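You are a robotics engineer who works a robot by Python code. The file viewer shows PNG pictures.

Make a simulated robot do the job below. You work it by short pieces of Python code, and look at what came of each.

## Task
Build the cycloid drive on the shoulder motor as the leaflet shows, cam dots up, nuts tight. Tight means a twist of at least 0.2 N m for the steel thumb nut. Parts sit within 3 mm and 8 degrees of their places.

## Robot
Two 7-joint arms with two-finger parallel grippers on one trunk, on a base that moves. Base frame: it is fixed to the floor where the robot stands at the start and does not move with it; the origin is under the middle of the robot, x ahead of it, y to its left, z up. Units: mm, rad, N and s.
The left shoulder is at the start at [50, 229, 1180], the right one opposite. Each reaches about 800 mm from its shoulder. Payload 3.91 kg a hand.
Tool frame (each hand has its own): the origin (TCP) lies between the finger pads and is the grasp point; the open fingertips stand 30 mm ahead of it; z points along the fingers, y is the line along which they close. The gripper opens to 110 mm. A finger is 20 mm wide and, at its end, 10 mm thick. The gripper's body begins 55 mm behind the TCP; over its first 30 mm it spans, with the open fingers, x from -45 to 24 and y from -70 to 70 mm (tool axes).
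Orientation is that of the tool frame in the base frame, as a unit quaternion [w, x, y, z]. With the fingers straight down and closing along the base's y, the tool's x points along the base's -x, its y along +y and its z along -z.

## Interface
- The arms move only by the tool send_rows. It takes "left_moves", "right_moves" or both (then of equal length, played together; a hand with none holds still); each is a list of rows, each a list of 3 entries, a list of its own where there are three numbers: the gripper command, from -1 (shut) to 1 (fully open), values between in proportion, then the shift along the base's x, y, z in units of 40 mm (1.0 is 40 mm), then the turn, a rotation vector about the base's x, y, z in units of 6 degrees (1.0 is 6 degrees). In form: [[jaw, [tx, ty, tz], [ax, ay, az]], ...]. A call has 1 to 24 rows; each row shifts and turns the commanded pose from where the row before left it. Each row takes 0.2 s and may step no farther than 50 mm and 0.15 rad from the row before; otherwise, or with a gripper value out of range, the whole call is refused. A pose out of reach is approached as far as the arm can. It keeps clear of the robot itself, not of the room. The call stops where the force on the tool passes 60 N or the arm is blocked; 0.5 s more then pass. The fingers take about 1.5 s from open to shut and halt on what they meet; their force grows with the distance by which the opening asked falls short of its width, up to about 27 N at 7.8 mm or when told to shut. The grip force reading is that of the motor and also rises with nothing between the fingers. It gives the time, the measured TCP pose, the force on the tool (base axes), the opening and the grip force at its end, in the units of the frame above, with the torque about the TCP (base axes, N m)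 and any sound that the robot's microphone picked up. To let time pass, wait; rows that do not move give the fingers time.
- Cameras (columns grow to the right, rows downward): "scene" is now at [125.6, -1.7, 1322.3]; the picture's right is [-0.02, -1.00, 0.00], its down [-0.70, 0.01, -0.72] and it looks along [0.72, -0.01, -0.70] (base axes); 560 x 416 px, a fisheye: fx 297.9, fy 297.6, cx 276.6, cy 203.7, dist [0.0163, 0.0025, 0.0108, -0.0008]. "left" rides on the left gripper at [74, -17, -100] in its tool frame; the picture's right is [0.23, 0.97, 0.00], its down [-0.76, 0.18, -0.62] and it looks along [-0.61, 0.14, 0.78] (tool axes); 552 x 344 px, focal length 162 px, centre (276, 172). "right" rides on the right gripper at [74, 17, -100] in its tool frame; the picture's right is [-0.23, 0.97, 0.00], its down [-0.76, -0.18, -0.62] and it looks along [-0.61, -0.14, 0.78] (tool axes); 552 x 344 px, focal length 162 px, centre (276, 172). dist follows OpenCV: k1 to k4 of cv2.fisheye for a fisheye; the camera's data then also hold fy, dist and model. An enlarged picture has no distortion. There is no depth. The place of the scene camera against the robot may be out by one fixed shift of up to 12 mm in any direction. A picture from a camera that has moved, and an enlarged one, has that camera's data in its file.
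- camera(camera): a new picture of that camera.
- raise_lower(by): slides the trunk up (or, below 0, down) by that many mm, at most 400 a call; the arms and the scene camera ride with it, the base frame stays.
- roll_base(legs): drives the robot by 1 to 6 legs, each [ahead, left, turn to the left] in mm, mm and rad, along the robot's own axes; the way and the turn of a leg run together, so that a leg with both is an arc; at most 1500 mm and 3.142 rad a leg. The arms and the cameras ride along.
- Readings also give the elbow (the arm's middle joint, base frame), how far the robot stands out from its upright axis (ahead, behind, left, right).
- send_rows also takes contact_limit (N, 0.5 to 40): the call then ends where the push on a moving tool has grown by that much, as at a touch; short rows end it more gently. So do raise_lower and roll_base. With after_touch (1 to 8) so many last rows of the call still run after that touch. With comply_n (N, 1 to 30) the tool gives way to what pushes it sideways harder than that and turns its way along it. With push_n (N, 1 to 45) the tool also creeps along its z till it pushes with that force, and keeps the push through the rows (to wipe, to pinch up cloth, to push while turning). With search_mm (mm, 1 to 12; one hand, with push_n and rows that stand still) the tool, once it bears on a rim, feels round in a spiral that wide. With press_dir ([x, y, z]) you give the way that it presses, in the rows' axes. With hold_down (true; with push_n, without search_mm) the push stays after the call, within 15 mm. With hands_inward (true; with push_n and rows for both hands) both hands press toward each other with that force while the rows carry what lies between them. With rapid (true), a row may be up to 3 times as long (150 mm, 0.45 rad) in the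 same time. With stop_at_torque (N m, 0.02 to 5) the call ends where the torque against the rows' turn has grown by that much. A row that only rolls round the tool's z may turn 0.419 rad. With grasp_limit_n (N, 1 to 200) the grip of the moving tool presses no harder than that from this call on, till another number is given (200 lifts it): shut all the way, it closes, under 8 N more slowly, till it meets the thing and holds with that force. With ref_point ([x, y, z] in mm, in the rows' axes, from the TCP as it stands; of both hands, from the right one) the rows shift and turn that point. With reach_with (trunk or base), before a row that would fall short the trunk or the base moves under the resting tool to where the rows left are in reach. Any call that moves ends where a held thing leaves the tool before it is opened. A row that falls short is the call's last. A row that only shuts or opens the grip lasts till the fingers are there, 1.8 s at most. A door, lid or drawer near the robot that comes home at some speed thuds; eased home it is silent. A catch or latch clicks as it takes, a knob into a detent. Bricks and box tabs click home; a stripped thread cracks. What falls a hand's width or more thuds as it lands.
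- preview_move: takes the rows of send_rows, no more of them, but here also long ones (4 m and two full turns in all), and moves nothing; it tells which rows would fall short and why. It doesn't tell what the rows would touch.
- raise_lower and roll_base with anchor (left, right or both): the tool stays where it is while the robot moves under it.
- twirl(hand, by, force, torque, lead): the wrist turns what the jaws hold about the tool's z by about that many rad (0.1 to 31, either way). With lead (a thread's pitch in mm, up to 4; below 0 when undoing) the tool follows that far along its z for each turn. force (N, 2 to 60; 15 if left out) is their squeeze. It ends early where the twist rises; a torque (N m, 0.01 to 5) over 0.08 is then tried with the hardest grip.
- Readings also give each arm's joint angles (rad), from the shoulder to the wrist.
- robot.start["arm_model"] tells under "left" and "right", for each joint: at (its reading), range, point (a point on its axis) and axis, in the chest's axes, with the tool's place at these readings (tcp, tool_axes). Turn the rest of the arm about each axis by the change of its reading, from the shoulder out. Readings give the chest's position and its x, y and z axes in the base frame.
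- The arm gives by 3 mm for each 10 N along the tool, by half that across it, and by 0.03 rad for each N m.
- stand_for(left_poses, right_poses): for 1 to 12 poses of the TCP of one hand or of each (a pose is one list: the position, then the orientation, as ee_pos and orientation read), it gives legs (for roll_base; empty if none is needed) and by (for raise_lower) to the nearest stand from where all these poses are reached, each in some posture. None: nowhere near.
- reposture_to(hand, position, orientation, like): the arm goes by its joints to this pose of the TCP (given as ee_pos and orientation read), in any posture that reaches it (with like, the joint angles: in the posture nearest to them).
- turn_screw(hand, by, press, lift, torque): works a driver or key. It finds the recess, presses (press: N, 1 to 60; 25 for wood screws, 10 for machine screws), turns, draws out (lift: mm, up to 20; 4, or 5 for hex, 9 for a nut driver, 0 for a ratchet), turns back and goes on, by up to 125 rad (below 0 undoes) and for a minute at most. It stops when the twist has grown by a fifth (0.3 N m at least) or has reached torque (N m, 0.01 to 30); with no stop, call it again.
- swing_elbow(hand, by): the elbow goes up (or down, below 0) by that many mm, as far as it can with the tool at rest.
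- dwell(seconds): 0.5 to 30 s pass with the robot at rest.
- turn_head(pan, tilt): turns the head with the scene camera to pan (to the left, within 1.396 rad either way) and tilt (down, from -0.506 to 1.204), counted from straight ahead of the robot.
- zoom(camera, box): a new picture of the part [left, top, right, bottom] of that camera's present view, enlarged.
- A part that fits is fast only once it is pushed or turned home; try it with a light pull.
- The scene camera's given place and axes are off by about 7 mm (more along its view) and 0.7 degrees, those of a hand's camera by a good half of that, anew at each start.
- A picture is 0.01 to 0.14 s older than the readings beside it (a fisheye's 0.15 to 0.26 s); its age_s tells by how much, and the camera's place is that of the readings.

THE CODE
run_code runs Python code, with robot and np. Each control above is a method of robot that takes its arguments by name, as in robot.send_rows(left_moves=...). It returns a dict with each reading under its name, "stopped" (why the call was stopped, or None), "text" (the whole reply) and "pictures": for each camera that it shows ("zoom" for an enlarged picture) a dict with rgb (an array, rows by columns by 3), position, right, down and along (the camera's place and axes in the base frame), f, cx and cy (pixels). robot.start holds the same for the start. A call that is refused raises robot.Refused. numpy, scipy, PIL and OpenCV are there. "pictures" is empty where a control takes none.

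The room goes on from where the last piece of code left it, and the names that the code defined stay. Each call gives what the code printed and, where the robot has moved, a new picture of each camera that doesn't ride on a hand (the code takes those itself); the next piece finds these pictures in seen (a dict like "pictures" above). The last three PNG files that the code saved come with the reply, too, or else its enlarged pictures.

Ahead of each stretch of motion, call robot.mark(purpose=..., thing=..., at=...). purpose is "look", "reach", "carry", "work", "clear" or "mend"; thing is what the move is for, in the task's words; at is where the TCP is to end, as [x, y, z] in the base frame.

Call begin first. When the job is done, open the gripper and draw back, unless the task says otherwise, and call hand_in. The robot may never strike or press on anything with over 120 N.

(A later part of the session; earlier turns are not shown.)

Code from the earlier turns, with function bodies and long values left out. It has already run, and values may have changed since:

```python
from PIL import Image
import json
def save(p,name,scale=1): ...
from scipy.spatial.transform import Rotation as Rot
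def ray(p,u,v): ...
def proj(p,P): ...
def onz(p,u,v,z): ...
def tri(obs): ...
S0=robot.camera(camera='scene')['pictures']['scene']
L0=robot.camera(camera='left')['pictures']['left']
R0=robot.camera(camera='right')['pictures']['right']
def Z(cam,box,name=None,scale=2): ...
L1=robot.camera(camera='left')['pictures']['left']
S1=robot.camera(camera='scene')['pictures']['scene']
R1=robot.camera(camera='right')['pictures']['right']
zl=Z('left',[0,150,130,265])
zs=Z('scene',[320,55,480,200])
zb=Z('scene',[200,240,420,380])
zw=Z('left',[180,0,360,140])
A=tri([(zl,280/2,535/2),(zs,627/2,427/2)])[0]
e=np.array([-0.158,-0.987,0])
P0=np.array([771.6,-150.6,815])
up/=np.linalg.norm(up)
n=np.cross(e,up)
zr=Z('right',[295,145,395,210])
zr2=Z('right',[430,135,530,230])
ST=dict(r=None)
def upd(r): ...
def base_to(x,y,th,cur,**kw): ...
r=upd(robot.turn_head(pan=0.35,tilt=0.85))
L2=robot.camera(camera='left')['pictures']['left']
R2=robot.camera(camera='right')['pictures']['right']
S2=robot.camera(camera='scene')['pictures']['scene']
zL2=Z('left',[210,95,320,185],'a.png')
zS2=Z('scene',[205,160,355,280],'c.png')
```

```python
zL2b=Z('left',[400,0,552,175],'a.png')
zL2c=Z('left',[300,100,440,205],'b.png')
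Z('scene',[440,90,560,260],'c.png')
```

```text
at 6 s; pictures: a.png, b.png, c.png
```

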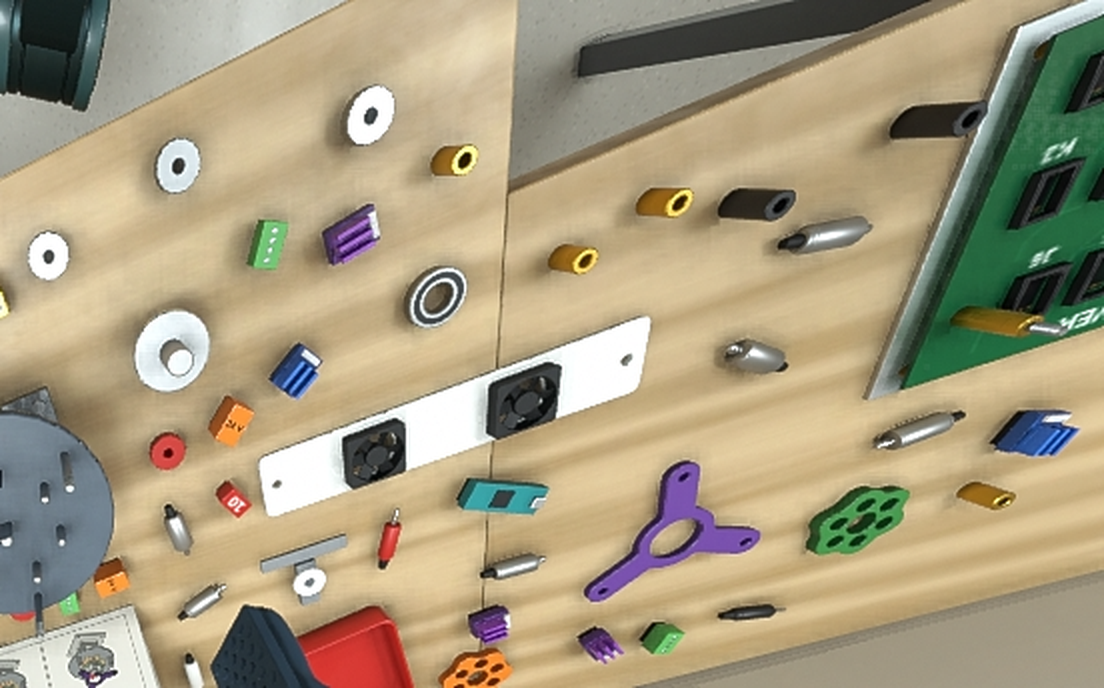

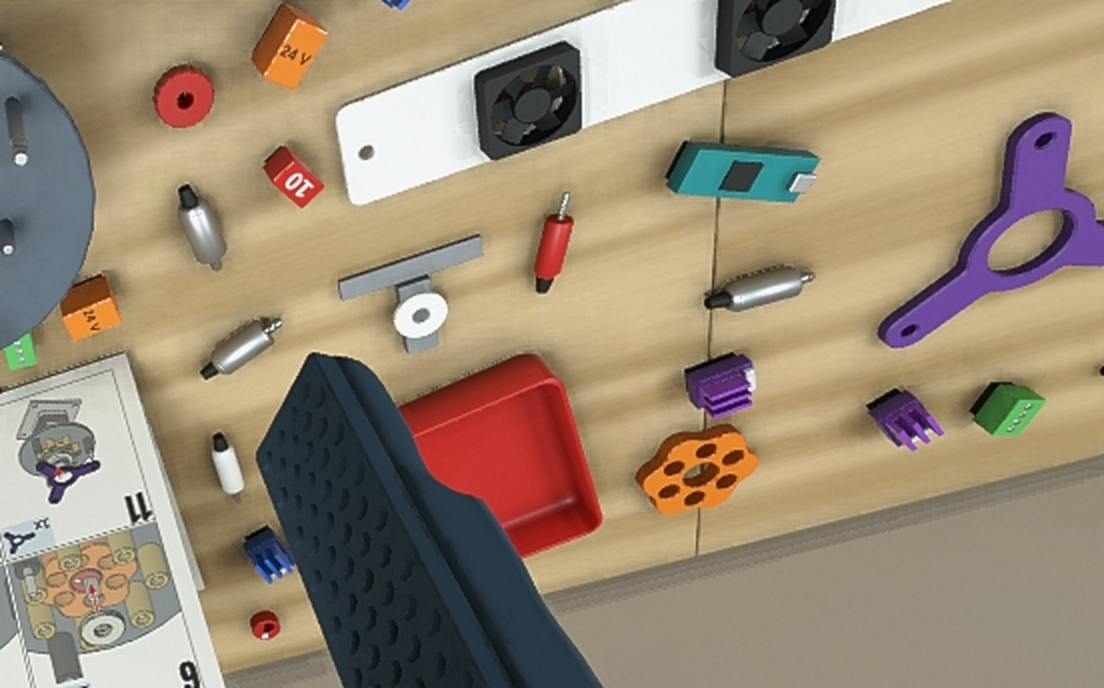

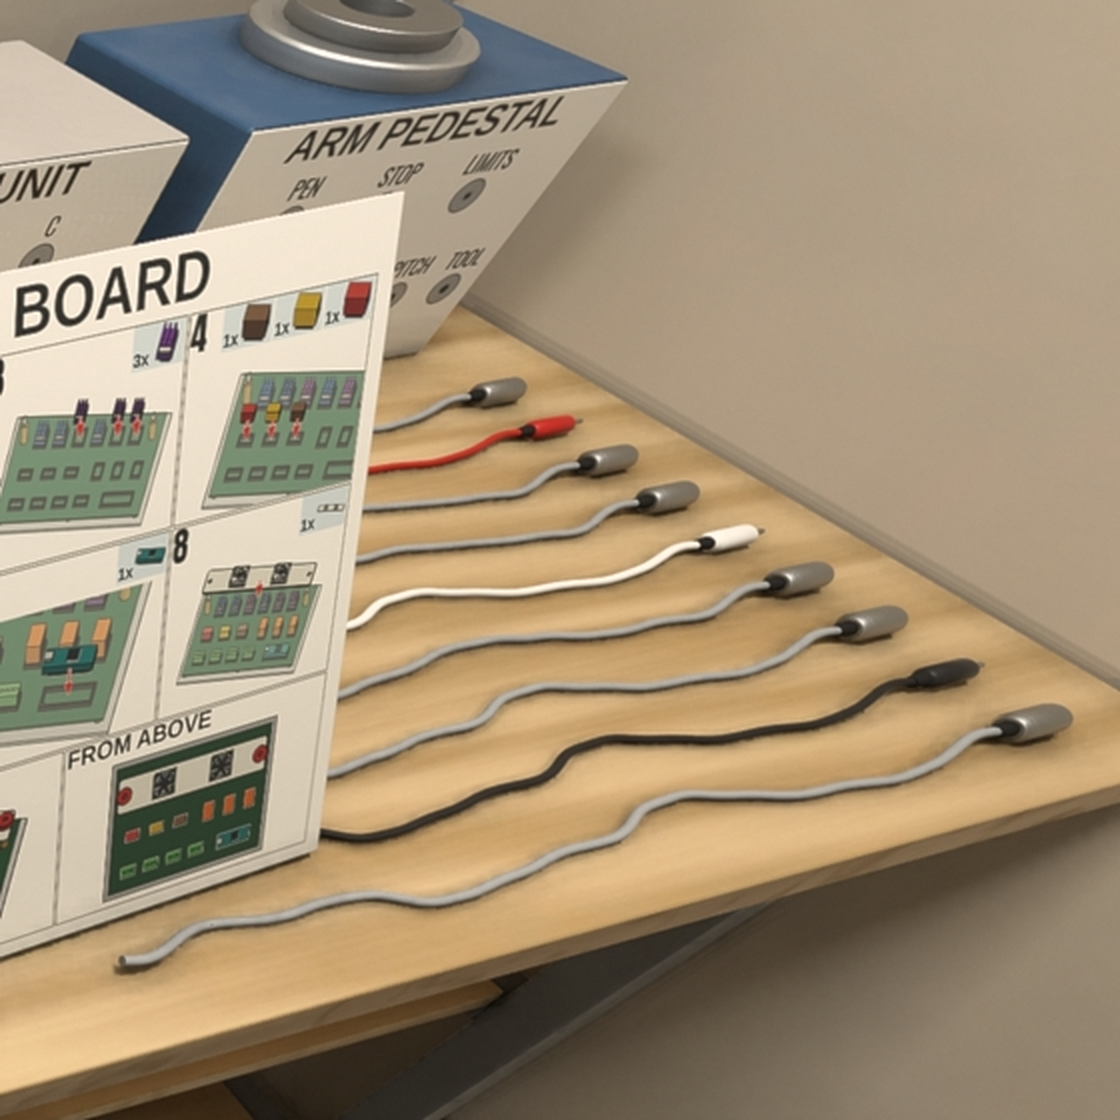

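```python
CAL={'left':np.zeros(6),'scene':np.zeros(6),'right':np.zeros(6)}
def axes(p): return np.array([p['right'],p['down'],p['along']],float).T
def orth(R):
    U,_,V=np.linalg.svd(R);return U@V
def shot(cam,box=None,full=None):
    f=full or robot.camera(camera=cam)['pictures'][cam]
    p=dict(f) if box is None else dict(robot.zoom(camera=cam,box=[float(b) for b in box])['pictures']['zoom'])
    p['cam']=cam;p['Rp']=orth(axes(f));p['Rz']=orth(axes(p));p['pos0']=np.array(f['position'],float);p['read']=ST['r']
    return p
def adopt(z,f,cam):
    p=dict(z);p['cam']=cam;p['Rp']=orth(axes(f));p['Rz']=orth(axes(z));p['pos0']=np.array(f['position'],float);return p
def cor(p,c=None):
    c=CAL[p['cam']] if c is None else c
    Rp=p['Rp'];R=Rp@Rot.from_rotvec(c[3:]).as_matrix()@Rp.T@p['Rz']
    q=dict(p);q['position']=p['pos0']+Rp@c[:3];q['right'],q['down'],q['along']=R.T
    return q
def look(cam,P,size,full=None):
    "zoom about world point P, 'size' px of the full picture wide"
    f=full or robot.camera(camera=cam)['pictures'][cam]
    u,v=proj(cor(adopt(f,f,cam)),P);H,W=f['rgb'].shape[:2]
    h=size/2*(1 if cam=='scene' else H/W)
    u=np.clip(u,size/2,W-size/2);v=np.clip(v,h,H-h)
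    return shot(cam,[u-size/2,v-h,u+size/2,v+h],f)
mL2=look('left',[597,-180,920],92);save(mL2,'a.png',2)
mS2=look('scene',[597,-180,920],92);save(mS2,'b.png',2)
for k in ['position','right','down','along','f','cx','cy']: print(k,mL2[k],mS2[k])
print(ST['r']['left_ee_pos'],ST['r']['left_orientation'])
```

```text
position [ 455.4  -88.5 1288.1] [ 291.4  -67.9 1316.5]
right [0.52 0.85 0.  ] [-0.42 -0.91  0.  ]
down [ 0.67 -0.41  0.62] [-0.68  0.31 -0.66]
along [ 0.53 -0.33 -0.78] [ 0.6  -0.28 -0.75]
f 972.3 1772.9
cx 285.6 371.7
cy 412.9 214.5
[519.6, -127.8, 1188.8] [0.0, 0.38, 0.925, 0.0]
at 6 s; pictures: a.png, b.png
```

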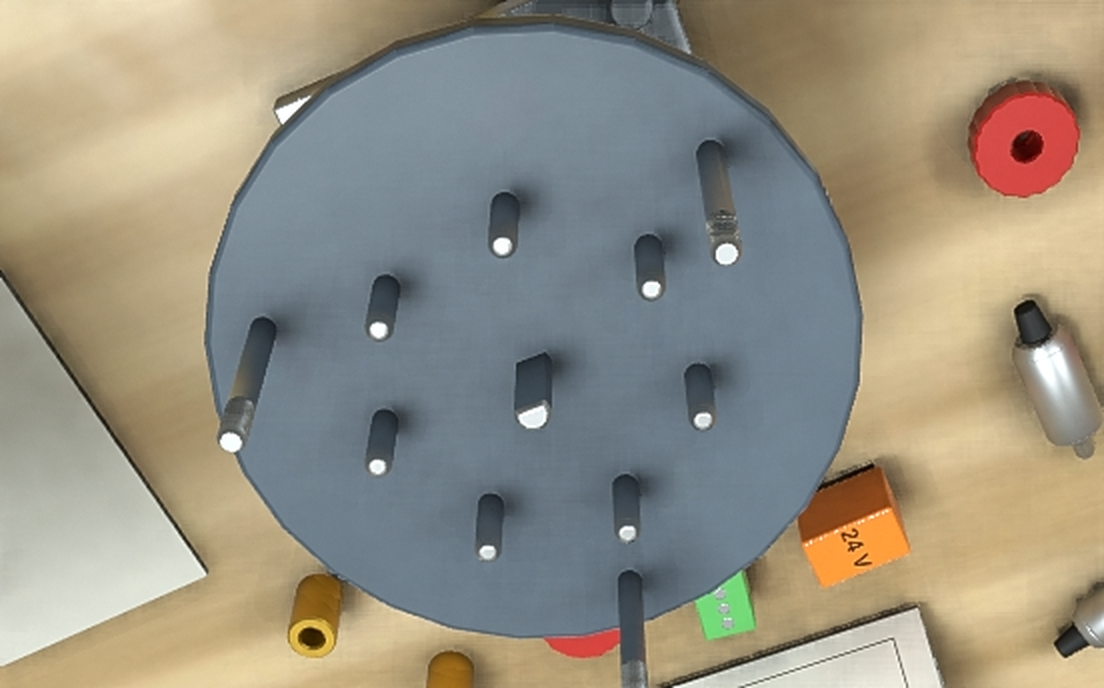

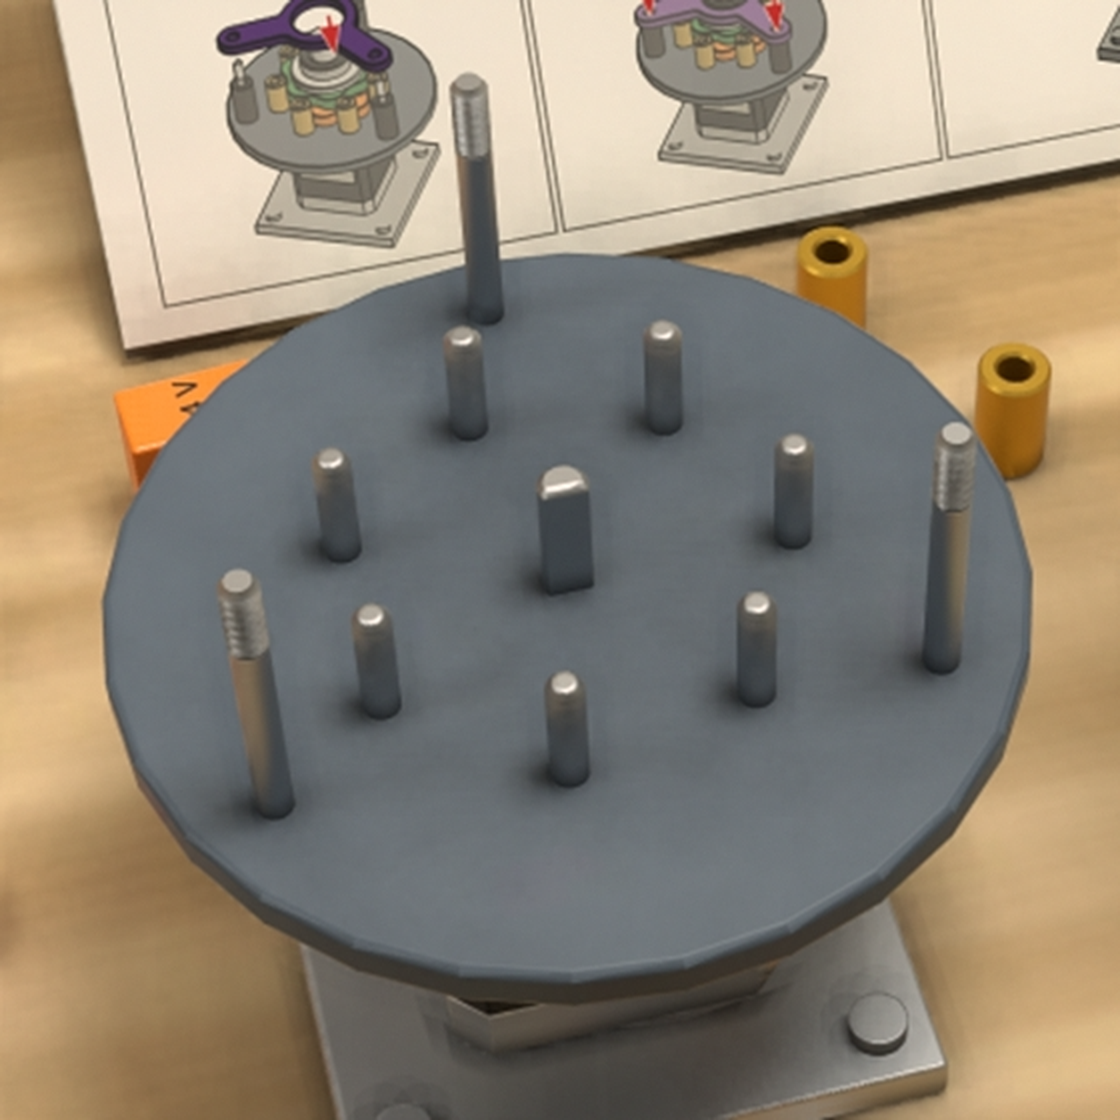

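```python
from scipy.optimize import least_squares
OBS=[]  # (name, pic, u, v)
def ob(name,p,x,y,s=2): OBS.append((name,p,x/s,y/s))
for n,l,s in [('P0',(503,245),(565,682)),('P1',(651,289),(370,614)),('P2',(702,420),(330,457)),('P3',(627,533),(461,335)),('P4',(488,551),(662,329)),('P5',(377,466),(794,443)),('P6',(379,330),(757,601)),('T0',(727,253),(236,581)),('T2',(231,440),(956,433)),('D',(312,636),(1015,368))]:
    ob(n,mL2,*l);ob(n,mS2,*s)
zL2=adopt(zL2,L2,'left');zL2b=adopt(zL2b,L2,'left');zL2c=adopt(zL2c,L2,'left')
ob('T1',zL2,677,508);ob('T1',mS2,468,81);ob('E',zL2,557,516);ob('E',mS2,832,251)
def T(name): return tri([(cor(p),u,v) for n,p,u,v in OBS if n==name])
for n in sorted(set(o[0] for o in OBS)): print(n,T(n))
P=np.array([T('P%d'%i)[0] for i in range(7)]);c=P.mean(0);print(c,np.linalg.norm((P-c)[:,:2],axis=1),np.degrees(np.arctan2((P-c)[:,1],(P-c)[:,0])))
Q=np.array([T('T%d'%i)[0] for i in range(3)]);print(Q.mean(0),np.linalg.norm((Q-c)[:,:2],axis=1),np.degrees(np.arctan2((Q-c)[:,1],(Q-c)[:,0])))
aL2=look('left',[577,128,830],92);bL2=look('left',[662,210,830],92)
aS2=look('scene',[590,140,830],92)
save(aL2,'a.png',2);save(bL2,'b.png',2);save(aS2,'c.png',2)
```

```text
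D (array([ 663.69, -295.68,  843.27]), [3.1, 3.1])
E (array([ 703.3 , -278.04,  844.1 ]), [3.2, 3.2])
P0 (array([ 572.95, -172.92,  924.61]), [3.0, 3.0])
P1 (array([ 595.95, -152.98,  923.85]), [3.3, 3.3])
P2 (array([ 625.52, -158.  ,  924.35]), [3.4, 3.4])
P3 (array([ 639.49, -184.16,  925.45]), [3.4, 3.4])
P4 (array([ 626.85, -211.4 ,  927.  ]), [3.1, 3.1])
P5 (array([ 597.77, -219.69,  927.38]), [3.2, 3.2])
P6 (array([ 574.13, -202.77,  925.97]), [3.1, 3.1])
T0 (array([ 586.35, -132.85,  952.27]), [3.2, 3.2])
T1 (array([ 656.97, -193.84,  958.83]), [2.9, 2.9])
T2 (array([ 567.3 , -229.05,  956.76]), [3.1, 3.1])
[ 604.67 -185.99  925.51] [34.3  34.14 34.9  34.87 33.73 34.4  34.84] [ 157.6   104.79   53.32    3.01  -48.88 -101.56 -151.2 ]
[ 603.54 -185.25  955.95] [56.21 52.89 57.02] [ 109.02   -8.54 -130.95]
at 6 s; pictures: a.png, b.png, c.png
```

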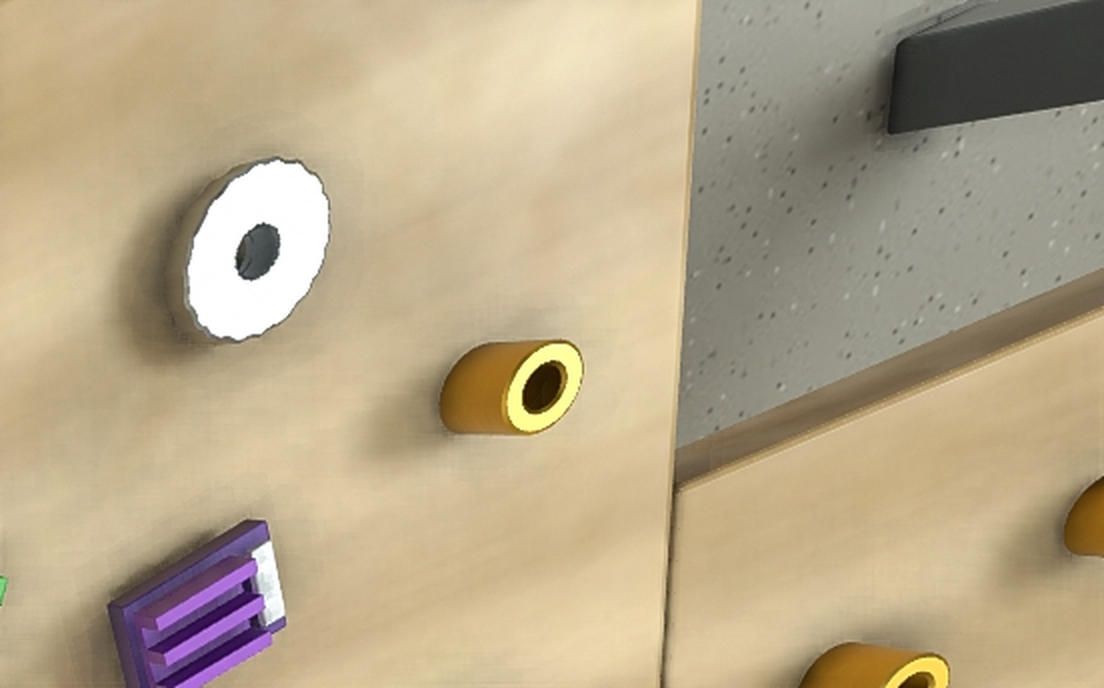

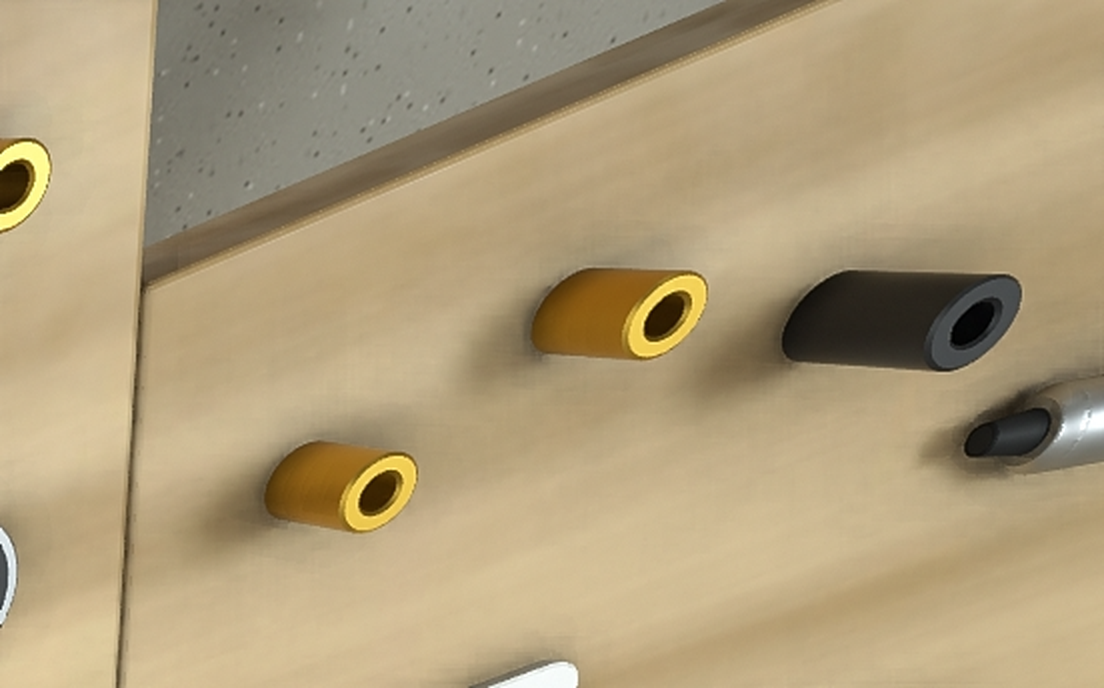

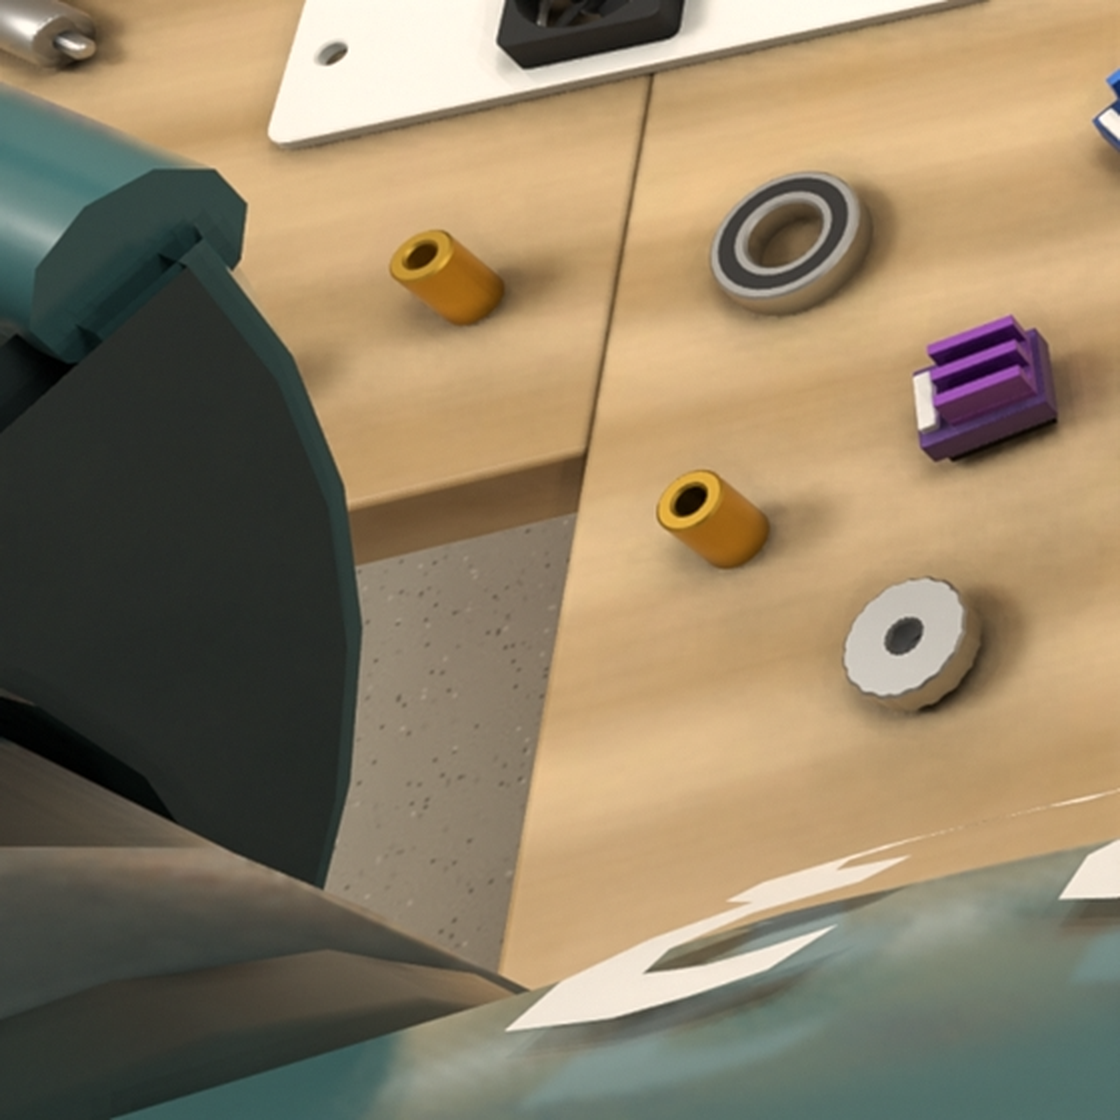

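```python
import os
print(sorted(os.listdir('.')))
for n,l,s in [('A',(aL2,544,386),(690,500)),('N0',(aL2,258,251),(904,636)),('B',(bL2,379,491),(422,254))]:
    ob(n,*l);ob(n,aS2,*s)
ob('C',bL2,666,314);ob('SB',bL2,973,322)
fL=shot('left',[150,115,242,172]);save(fL,'a.png',2)
fR=shot('left',[300,140,392,197]);save(fR,'b.png',2)
gS=shot('scene',[135,20,205,130]);save(gS,'c.png',2)
```

```text
['.link', '.mark', '.new', '.shown', 'a.png', 'b.png', 'c.png', 'now.json', 'pics', 'printed.txt']
at 6 s; pictures: a.png, b.png, c.png
```

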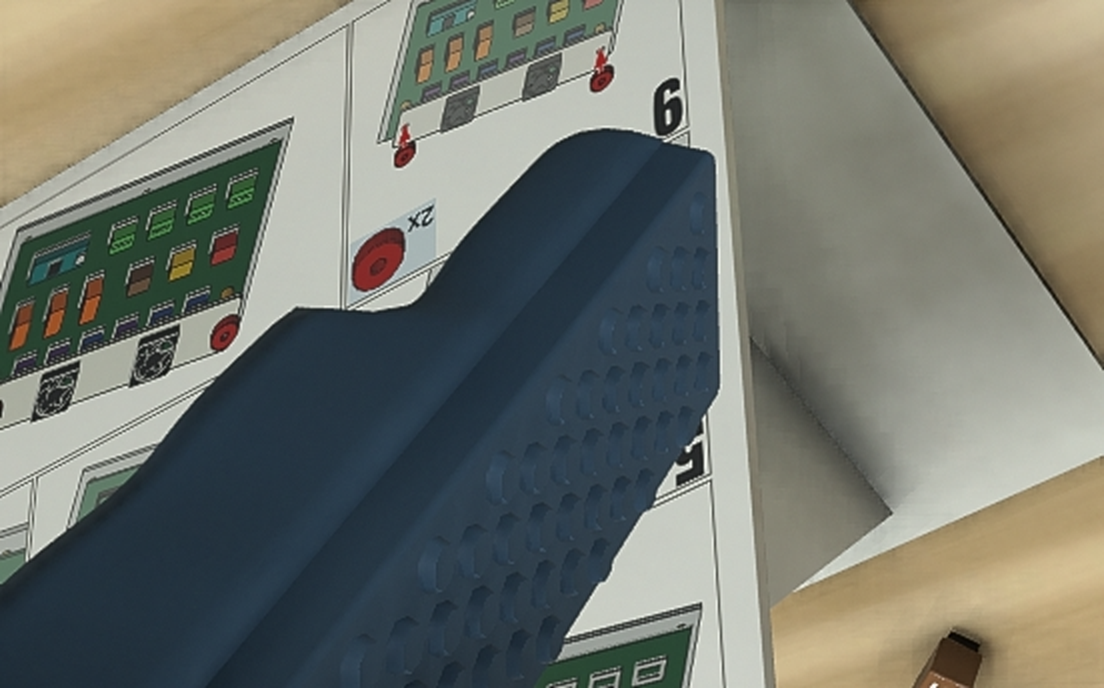

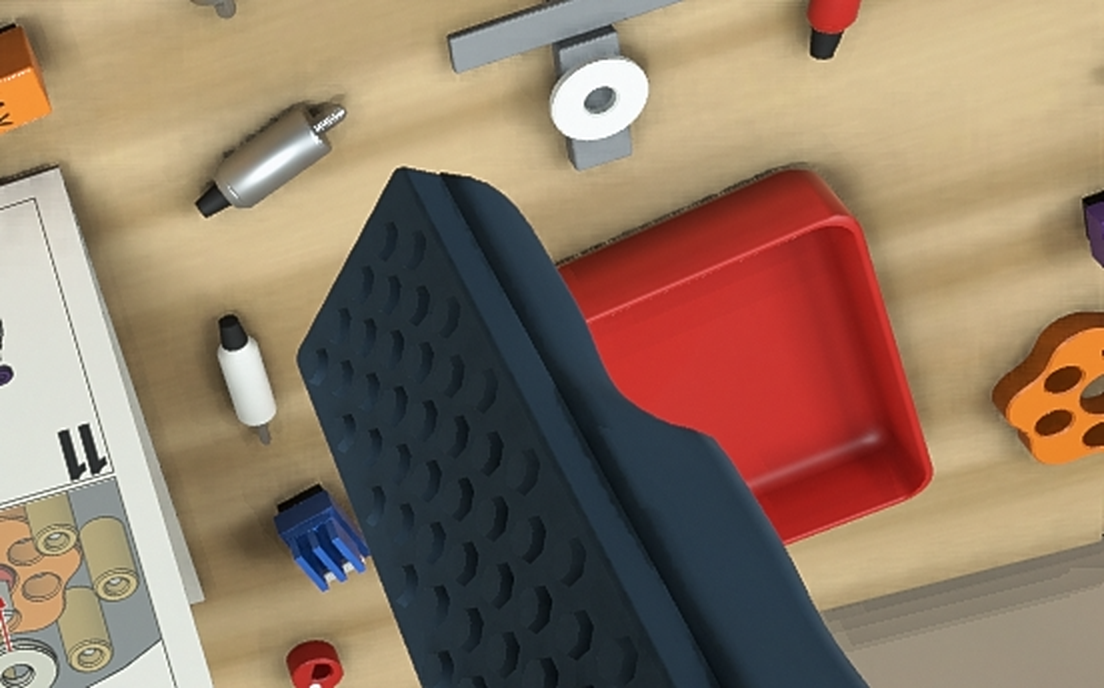

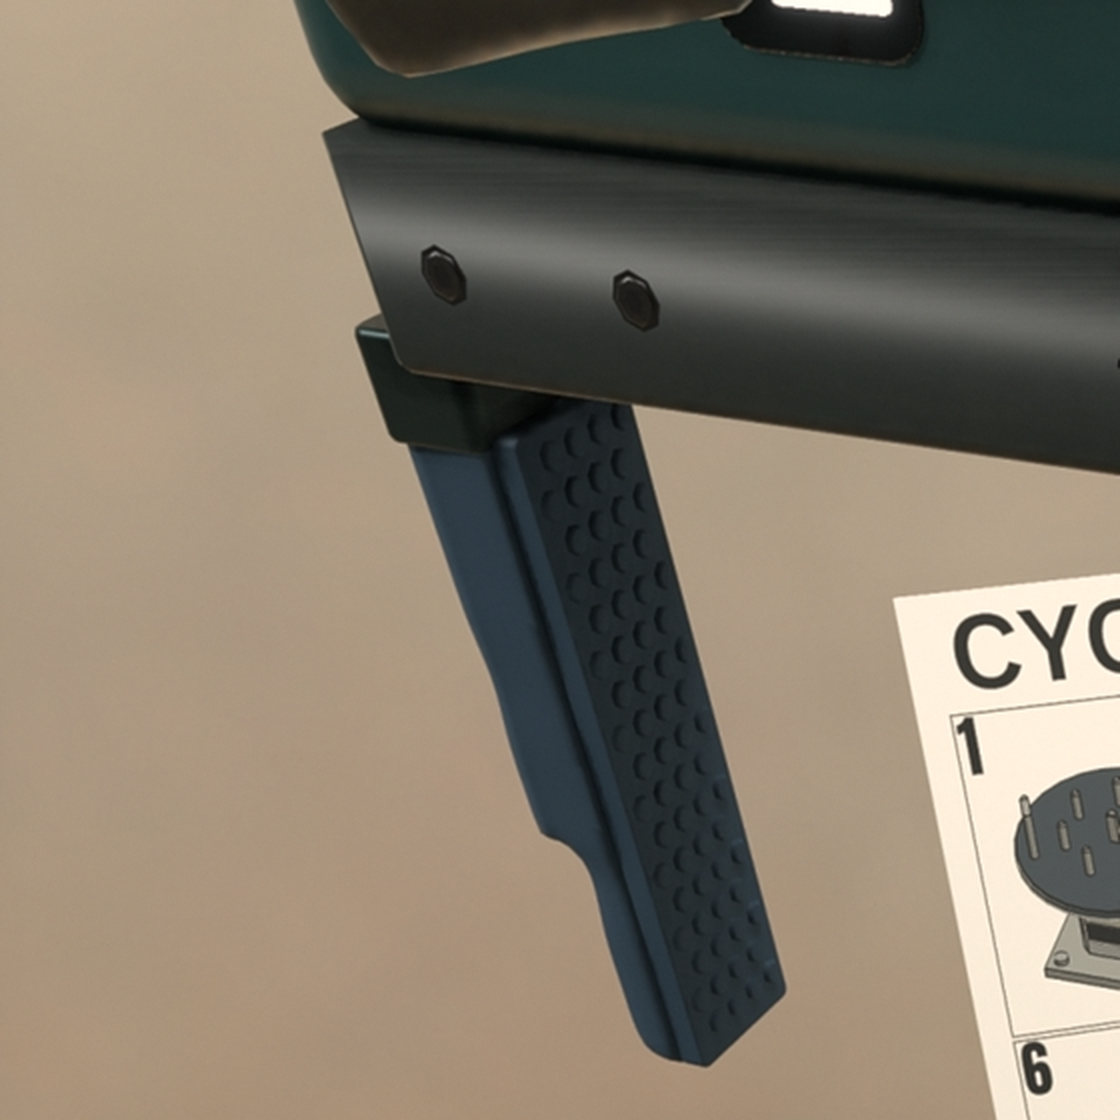

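```python
def qR(q): return Rot.from_quat([q[1],q[2],q[3],q[0]]).as_matrix()
def Rq(R):
    q=Rot.from_matrix(R).as_quat();return [float(q[3]),float(q[0]),float(q[1]),float(q[2])]
for pic,rd in [(L0,robot.start),(L2,ST['r'])]:
    Rt=qR(rd['left_orientation']);print(Rt.T@(np.array(pic['position'])-rd['left_ee_pos']));print(np.array2string(Rt.T@axes(pic),precision=4))
Rt=qR(ST['r']['left_orientation']);tp=np.array(ST['r']['left_ee_pos'])
for p,x,y in [(fL,714,154),(fL,719,393),(fR,401,167),(fR,296,356)]:
    o,d=ray(p,x/2,y/2);o=Rt.T@(o-tp);d=Rt.T@d;print(o+d*(30-o[2])/d[2])
for p,x,y in [(gS,707,1066),(gS,787,991)]:
    o,d=ray(p,x/2,y/2);o=Rt.T@(o-tp);d=Rt.T@d;print(o+d*(30-o[2])/d[2])
print(os.listdir('pics')[:80])
```

```text
[ 73.7 -17.  -98.4]
[[ 0.2279 -0.7613 -0.607 ]
 [ 0.9737  0.1788  0.1413]
 [ 0.0011 -0.6233  0.7821]]
[ 73.29 -17.18 -99.3 ]
[[ 0.2269 -0.762  -0.6065]
 [ 0.974   0.1773  0.1415]
 [-0.0003 -0.6228  0.7824]]
[  6.62 -58.73  30.  ]
[-12.92 -58.78  30.  ]
[ 6.47 53.55 30.  ]
[-12.7   53.18  30.  ]
[ 9.33 58.18 30.  ]
[-9.41 58.1  30.  ]
['001_scene.png', '021_zoom.png', '065_left.png', '053_scene.png', '066_zoom.json', '054_scene.json', '024_zoom.json', '070_zoom.json', '064_zoom.json', '036_scene.png', '005_right.png', '004_zoom.png', '063_scene.png', '013_zoom.json', '057_zoom.png', '022_zoom.json', '070_zoom.png', '000_scene.png', '010_right.json', '044_zoom.png', '071_left.png', '003_zoom.json', '017_zoom.json', '041_zoom.json', '039_right.json', '053_scene.json', '023_zoom.png', '076_zoom.json', '000_left.json', '014_scene.json', '036_scene.json', '000_left.png', '015_zoom.json', '022_zoom.png', '007_scene.png', '074_zoom.json', '039_right.png', '006_left.json', '040_zoom.json', '043_zoom.json', '002_zoom.json', '005_right.json', '051_left.json',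 '062_zoom.png', '060_zoom.json', '018_zoom.png', '027_scene.png', '000_scene.json', '065_left.json', '052_right.png', '048_zoom.json', '067_left.png', '055_zoom.json', '045_zoom.png', '054_scene.png', '038_zoom.json', '062_zoom.json', '040_zoom.png', '073_left.json', '027_scene.json', '047_zoom.json', '068_zoom.png', '006_left.png', '037_zoom.png', '044_zoom.json', '014_scene.png', '061_left.json', '064_zoom.png', '056_zoom.png', '025_zoom.json', '075_scene.json', '000_right.png', '046_zoom.json', '060_zoom.png', '026_zoom.json', '073_left.png', '020_zoom.png', '016_zoom.json', '057_zoom.json', '058_zoom.json']
at 6 s; pictures: none, as the robot has not moved
```

```python
for f in sorted(os.listdir('pics')):
    if f.endswith('zoom.json') and 20<int(f[:3])<43:
        j=json.load(open('pics/'+f));print(f,{k:j[k] for k in j if k in('position','f','cx','cy')})
print(json.load(open('pics/041_zoom.json')))
r=robot.camera(camera='left');print(r.keys(),r['text'],r['pictures']['left']['position'])
```

```text
021_zoom.json {'position': [245.9, 132.0, 1287.7], 'f': 1014.7, 'cx': 1720.8, 'cy': 137.6}
022_zoom.json {'position': [125.6, -1.7, 1323.9], 'f': 1964.6, 'cx': 82.3, 'cy': 650.2}
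023_zoom.json {'position': [125.6, -1.7, 1323.9], 'f': 1607.0, 'cx': 622.3, 'cy': 618.7}
024_zoom.json {'position': [125.6, -1.7, 1323.9], 'f': 1170.3, 'cx': 867.3, 'cy': 460.7}
025_zoom.json {'position': [125.6, -1.7, 1323.9], 'f': 1669.0, 'cx': -244.8, 'cy': 302.5}
026_zoom.json {'position': [125.6, -1.7, 1323.9], 'f': 1294.9, 'cx': 344.6, 'cy': 205.8}
037_zoom.json {'position': [245.9, 132.0, 1287.7], 'f': 398.6, 'cx': 290.7, 'cy': 422.6}
038_zoom.json {'position': [125.6, -1.7, 1323.9], 'f': 629.5, 'cx': 186.8, 'cy': 11.6}
040_zoom.json {'position': [208.1, -344.5, 1272.5], 'f': 587.5, 'cx': -447.4, 'cy': 134.0}
041_zoom.json {'position': [208.1, -344.5, 1272.5], 'f': 858.6, 'cx': -89.2, 'cy': 142.9}
042_zoom.json {'position': [245.9, 132.0, 1287.7], 'f': 852.9, 'cx': 189.3, 'cy': 64.2}
{'position': [208.1, -344.5, 1272.5], 'right': [0.2263, 0.974, 0.0021], 'down': [0.7614, -0.1782, 0.6233], 'along': [0.6074, -0.1395, -0.7819], 'f': 858.6, 'cx': -89.2, 'cy': 142.9, 'age_s': 0.033}
dict_keys(['stopped', 'text', 'taken', 'pictures']) taken [ 455.4  -88.5 1288.1]
at 6 s; pictures: none, as the robot has not moved
```

```python
def loadz(n,f,cam):
    j=json.load(open('pics/%03d_zoom.json'%n));j['rgb']=np.array(Image.open('pics/%03d_zoom.png'%n).convert('RGB'));return adopt(j,f,cam)
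z20=loadz(20,L1,'left');z42=loadz(42,L1,'left');z25=loadz(25,S1,'scene');z26=loadz(26,S1,'scene');z24=loadz(24,S1,'scene')
for n,x,y in [('T2',639,57),('P6',768,47),('P5',742,81),('P0',838,57),('P4',783,132)]: ob(n,z20,x,y)
for n,x,y in [('A',141,37),('B',256,259),('C',385,273),('SB',480,358),('SA',680,405)]: ob(n,z42,x,y)
for n,x,y in [('P0',384,454),('P1',250,373),('P2',248,272),('P3',371,223),('P4',530,259),('P5',613,356),('P6',550,446),('T0',171,285),('T1',436,33),('T2',753,339),('D',797,458)]: ob(n,z25,x,y)
for n,x,y in [('A',133,545),('N0',261,702),('N1',659,811),('N2',1012,809)]: ob(n,z26,x,y)
for n,x,y in [('C',938,845),('B',1094,834),('SA',562,759)]: ob(n,z24,x,y)
for n,x,y in [('N1',178,166),('N2',48,257),('SA',969,119)]: ob(n,zL2b,x,y)
RTC=orth(np.array([[0.2274,-0.7616,-0.6068],[0.9738,0.1781,0.1414],[0.0004,-0.6230,0.7822]]));TTC=np.array([73.6,-17.05,-98.6])
def toolof(p):
    "tool pose implied by a left picture's nominal camera pose"
    R=p['Rp']@RTC.T;return p['pos0']-R@TTC,R
FING=[(fL,714/2,154/2,[1,-1]),(fL,719/2,393/2,[-1,-1]),(fR,401/2,167/2,[1,1]),(fR,296/2,356/2,[-1,1]),(gS,707/2,1066/2,[1,1]),(gS,787/2,991/2,[-1,1])]
FT=toolof(fL)
MOT=np.array([603.5,-185.5,34.5,np.radians(157),925,55.5,np.radians(110),956])  # cx,cy,rp,ph0,zp,rs,ps0,zs
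def motpt(n,m):
    i=int(n[1])
    if n[0]=='P': a=m[3]-i*2*np.pi/7;return np.array([m[0]+m[2]*np.cos(a),m[1]+m[2]*np.sin(a),m[4]])
    a=m[6]-i*2*np.pi/3;return np.array([m[0]+m[5]*np.cos(a),m[1]+m[5]*np.sin(a),m[7]])
PTS={};VIEW={}
def vkey(p): return (p['cam'],)+tuple(p['pos0'])
def corv(p,c=None,dv=None):
    q=cor(p,c);dv=VIEW.get(vkey(p)) if dv is None else dv
    if dv is None: return q
    R=Rot.from_rotvec(dv[3:]).as_matrix();q['position']=q['position']+dv[:3]
    for k in('right','down','along'): q[k]=R@q[k]
    return q
GROUP={'A':'r','B':'r','C':'r','D':'r','E':'r','F':'r','N0':'n','N1':'n','N2':'n','SA':'s','SB':'s'}
def BA(sp=0.5,sr=0.0012,verbose=True):
    global MOT
    names=sorted(set(o[0] for o in OBS if not(o[0][0] in 'PT' and o[0][1:].isdigit())))
    keys=sorted(set(vkey(o[1]) for o in OBS))
    for n in names:
        if n not in PTS: PTS[n]=T(n)[0]
    x0=np.concatenate([CAL['left'],CAL['scene'],MOT,[9.5,55.5,30]]+[PTS[n] for n in names]+[VIEW.get(k,np.zeros(6)) for k in keys])
    def unpack(x):
        cal={'left':x[:6],'scene':x[6:12]};m=x[12:20];fg=x[20:23];pts={n:x[23+3*i:26+3*i] for i,n in enumerate(names)};o=23+3*len(names)
        return cal,m,fg,pts,{k:x[o+6*i:o+6*i+6] for i,k in enumerate(keys)}
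    def res(x,split=False):
        cal,m,fg,pts,vw=unpack(x);cache={};r=[]
        for n,p,u,v in OBS:
            if id(p) not in cache: cache[id(p)]=corv(p,cal[p['cam']],vw[vkey(p)])
            X=pts[n] if n in pts else motpt(n,m)
            r+=list((proj(cache[id(p)],X)-[u,v])/0.5)
        if split: return np.array(r).reshape(-1,2)*0.5
        for p,u,v,s in FING:
            X=FT[0]+FT[1]@np.array([s[0]*fg[0],s[1]*fg[1],fg[2]])
            r+=list((proj(cor(p,cal[p['cam']]),X)-[u,v])/(1.5 if p['cam']=='left' else 6))
        r+=list((fg-[9.6,55.5,30])/[0.5,0.5,0.4])
        r+=list(cal['left']/[3,3,3,.005,.005,.005])+list(cal['scene']/[8,8,8,.008,.008,.008])
        for k in keys: r+=list(vw[k]/([sp]*3+[sr]*3))
        for g in set(GROUP.values()):
            zz=np.array([pts[n][2] for n in names if GROUP.get(n)==g])
            if len(zz)>1: r+=list((zz-zz.mean())/0.1)
        return np.array(r)
    s=least_squares(res,x0,x_scale='jac',loss='soft_l1',f_scale=2)
    cal,m,fg,pts,vw=unpack(s.x);CAL.update(cal);MOT=m;PTS.update(pts);VIEW.update(vw)
    sd=np.sqrt(np.diag(np.linalg.inv(s.jac.T@s.jac)))
    if verbose:
        e=res(s.x,True);print('rms px',np.sqrt((e**2).mean()),'worst',[(OBS[i][0],OBS[i][1]['cam'],e[i]) for i in np.argsort(-np.abs(e).max(1))[:3]])
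        print('left',cal['left']*[1,1,1,1e3,1e3,1e3],'sd',sd[:6]*[1,1,1,1e3,1e3,1e3]);print('scene',cal['scene']*[1,1,1,1e3,1e3,1e3]);print('mot',m*[1,1,1,57.296,1,1,57.296,1],'sd',sd[12:20]*[1,1,1,57.3,1,1,57.3,1]);print('fg',fg)
        print({n:list(np.round(pts[n],1)) for n in names})
        for k in keys[-12:]: print(k[0],np.array(k[1:]),vw[k]*[1,1,1,1e3,1e3,1e3])
BA()
```

```text
rms px 0.34843224223758423 worst [('T1', 'left', array([-0.01,  1.88])), ('T2', 'left', array([0.37, 1.56])), ('T1', 'scene', array([ 0.36, -0.95]))]
left [ 3.03 -1.69 -1.25 -1.96  0.73  0.28] sd [0.29 0.4  1.14 1.76 1.63 1.47]
scene [ 3.34  1.86 -4.52 -0.58  0.71  2.23]
mot [ 610.02 -188.44   35.93  157.42  914.47   58.95  110.23  944.65] sd [1.16 0.9  0.13 0.13 1.65 0.21 0.13 1.58]
fg [ 9.67 55.79 29.98]
{'A': [np.float64(584.9), np.float64(132.6), np.float64(824.7)], 'B': [np.float64(675.5), np.float64(188.3), np.float64(824.7)], 'C': [np.float64(671.5), np.float64(236.7), np.float64(824.7)], 'D': [np.float64(673.8), np.float64(-304.1), np.float64(824.7)], 'E': [np.float64(716.0), np.float64(-286.0), np.float64(824.7)], 'N0': [np.float64(539.5), np.float64(95.7), np.float64(814.3)], 'N1': [np.float64(503.6), np.float64(-4.7), np.float64(814.3)], 'N2': [np.float64(502.6), np.float64(-90.8), np.float64(814.3)], 'SA': [np.float64(707.2), np.float64(364.3), np.float64(832.2)], 'SB': [np.float64(699.9), np.float64(281.1), np.float64(832.2)]}
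left [ 245.9  132.  1287.7] [ 0.3  -0.06  0.02 -0.91 -0.66  0.5 ]
left [ 455.4  -88.5 1288.1] [-0.18  0.26  0.16  0.94 -0.24 -0.46]
scene [ 125.6   -1.7 1323.9] [-0.45 -0.01 -0.58 -0.7   1.05  0.47]
scene [ 291.4  -67.9 1316.5] [ 0.32 -0.18  0.35  0.23 -0.87 -0.59]
at 6 s; pictures: none, as the robot has not moved
```

```python
from PIL import ImageDraw
def overlay(p,lines,name,scale=2,pts=()):
    im=Image.fromarray(np.asarray(p['rgb']).astype('uint8'));im=im.resize((im.width*scale,im.height*scale),Image.LANCZOS);d=ImageDraw.Draw(im)
    for L in lines:
        col=(255,0,0)
        if isinstance(L,tuple): L,col=L
        uv=proj(p,L)*scale;d.line([tuple(x) for x in uv],fill=col,width=1)
    for X in pts:
        u,v=proj(p,X)*scale;d.line([u-5,v,u+5,v],fill=(0,255,0));d.line([u,v-5,u,v+5],fill=(0,255,0))
    im.save(name)
def boxlines(c,R,lo,hi):
    out=[]
    for a in range(3):
        b,e=(a+1)%3,(a+2)%3
        for i in(0,1):
            for j in(0,1):
                q=np.zeros((2,3));q[:,a]=[lo[a],hi[a]];q[:,b]=[lo[b],hi[b]][i];q[:,e]=[lo[e],hi[e]][j];out.append(c+q@R.T)
    return out
z2=cor(loadz(2,S0,'scene'));tp=np.array([399.5,-120.9,1128.5]);Rt=qR([0,0,1,0])
Ls=boxlines(tp,Rt,[-45,-70,-85],[24,70,-55])+[(l,(0,255,255)) for l in boxlines(np.array(R0['position']),axes(R0),[-14,-14,-26],[14,14,0])]+[(l,(255,255,0)) for l in boxlines(tp,Rt,[-10,55,-55],[10,65,30])]
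overlay(z2,Ls,'a.png')
S2c=cor(adopt(S2,S2,'scene'))
h=cor(shot('scene',[100,0,330,160]));tp,Rt=FT
Ls=boxlines(tp,Rt,[-45,-70,-85],[24,70,-55])+[(l,(0,255,255)) for l in boxlines(np.array(L2['position']),axes(L2),[-14,-14,-26],[14,14,0])]
overlay(h,Ls,'b.png')
```

```text
at 6 s; pictures: a.png, b.png
```

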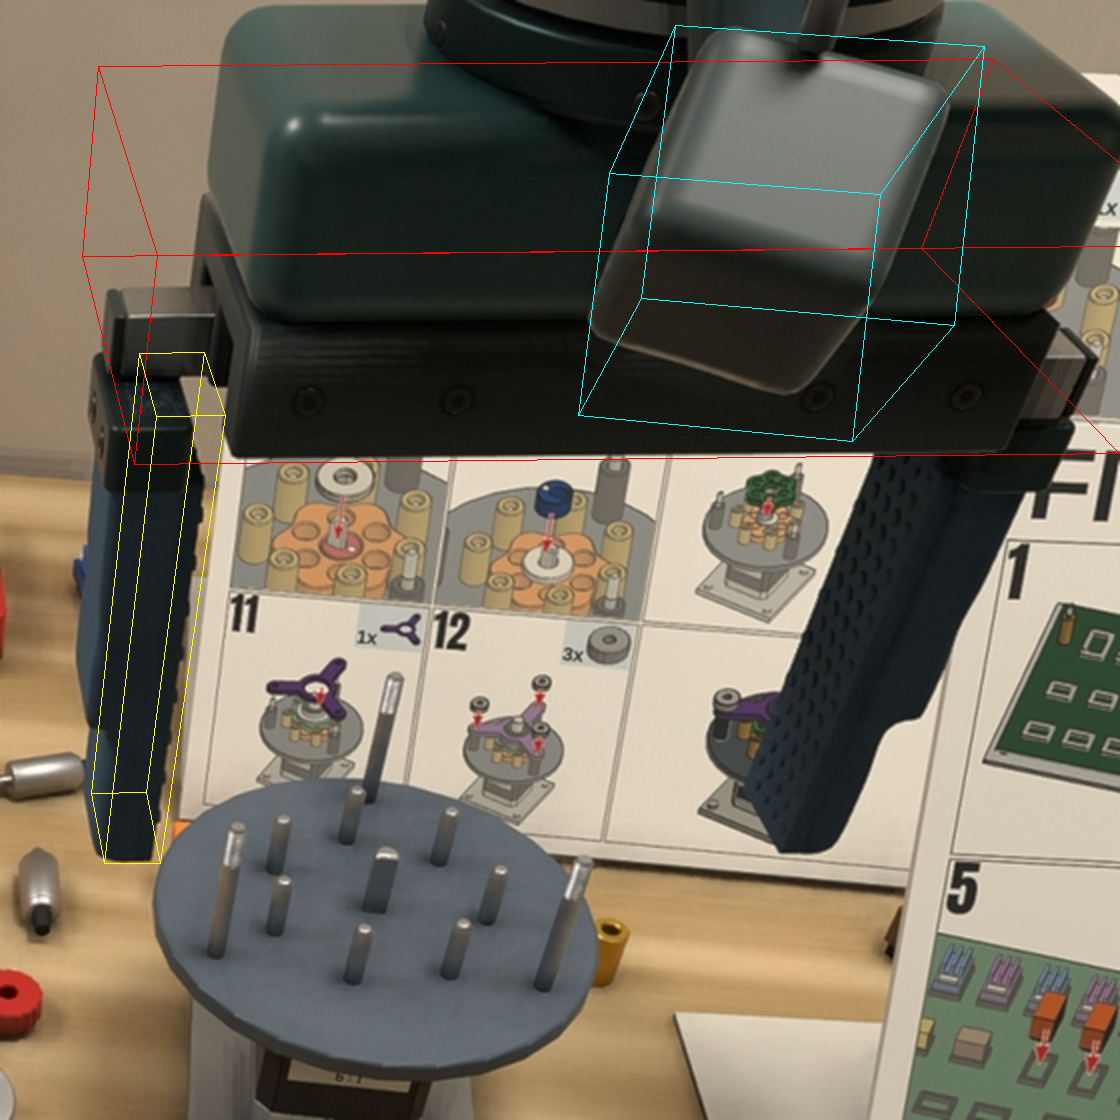

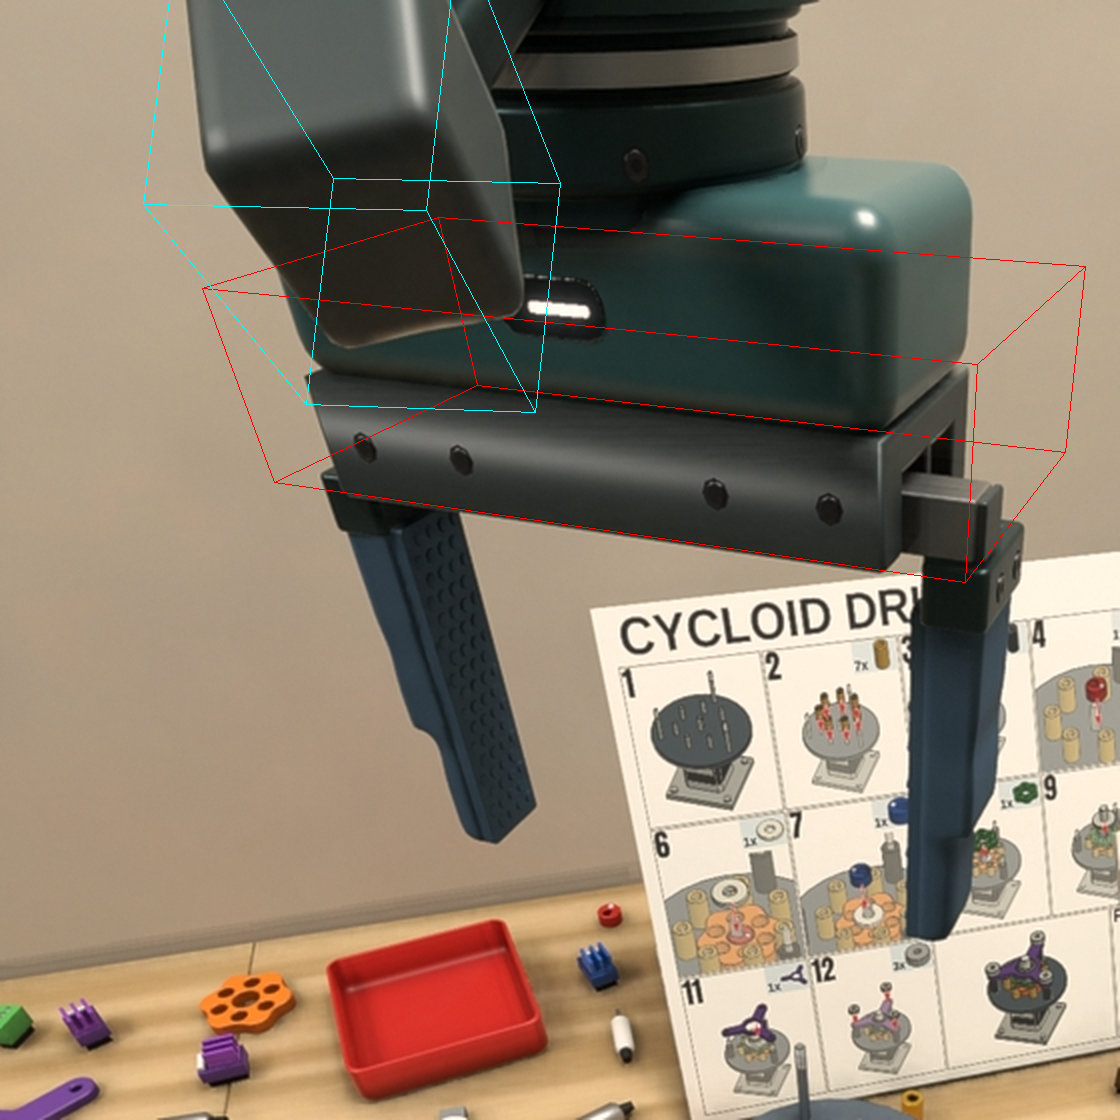

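```python
def circ(c,r,n=48,R=np.eye(3)):
    a=np.linspace(0,2*np.pi,n+1);return np.array(c)+np.stack([r*np.cos(a),r*np.sin(a),0*a],1)@R.T
z43=adopt(zl,L1,'left');z44=adopt(zs,S1,'scene');zS2=adopt(zS2,S2,'scene');S2a=adopt(S2,S2,'scene');L2a=adopt(L2,L2,'left')
def tr(*o): return tri([(corv(p),x/2,y/2) for p,x,y in o])
print('board TL',tr((z43,108,300),(z44,650,607),(S2a,674,238)))
print('board BL',onz(corv(zS2),1086/2,995/2,801),onz(corv(zL2),122/2,22/2,801))
print('board BR',onz(corv(S2a),974/2,440/2,801),'foot',tr((zL2,402,428),(zS2,790,471),(z25,902,597)))
print('cyc TL',tr((z44,105,312),(h,591,608)),'TR',tr((z44,1015,358),(S2a,746,111)),'BL',tr((zL2,858,451),(zS2,163,386)))
print('cyc bottom',onz(corv(zL2),175/2,668/2,801))
Ls=[circ([MOT[0],MOT[1],z],72) for z in [893.5]]
for i in range(7):
    p=motpt('P%d'%i,MOT);Ls+=[circ([p[0],p[1],893.5],3)]
for n in 'DE': Ls+=[circ(PTS[n],7),circ(PTS[n]-[0,0,24],7),circ(PTS[n],3.3)]
overlay(corv(mS2),Ls,'a.png');overlay(corv(mL2),Ls,'b.png')
```

```text
board TL (array([ 614.24, -326.87, 1062.99]), [0.3, 0.7, 0.8])
board BL [ 461.47 -309.25  801.  ] [ 460.37 -308.76  801.  ]
board BR [ 418.06 -733.8   801.  ] foot (array([ 650.29, -326.9 ,  803.56]), [0.9, 0.6, 0.3])
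cyc TL (array([ 923.91, -184.74, 1062.12]), [0.0, 0.0]) TR (array([ 835.45, -589.43, 1067.71]), [0.7, 0.7]) BL (array([ 772.03, -157.83,  800.28]), [0.2, 0.2])
cyc bottom [ 704.82 -523.31  801.  ]
at 6 s; pictures: a.png, b.png
```

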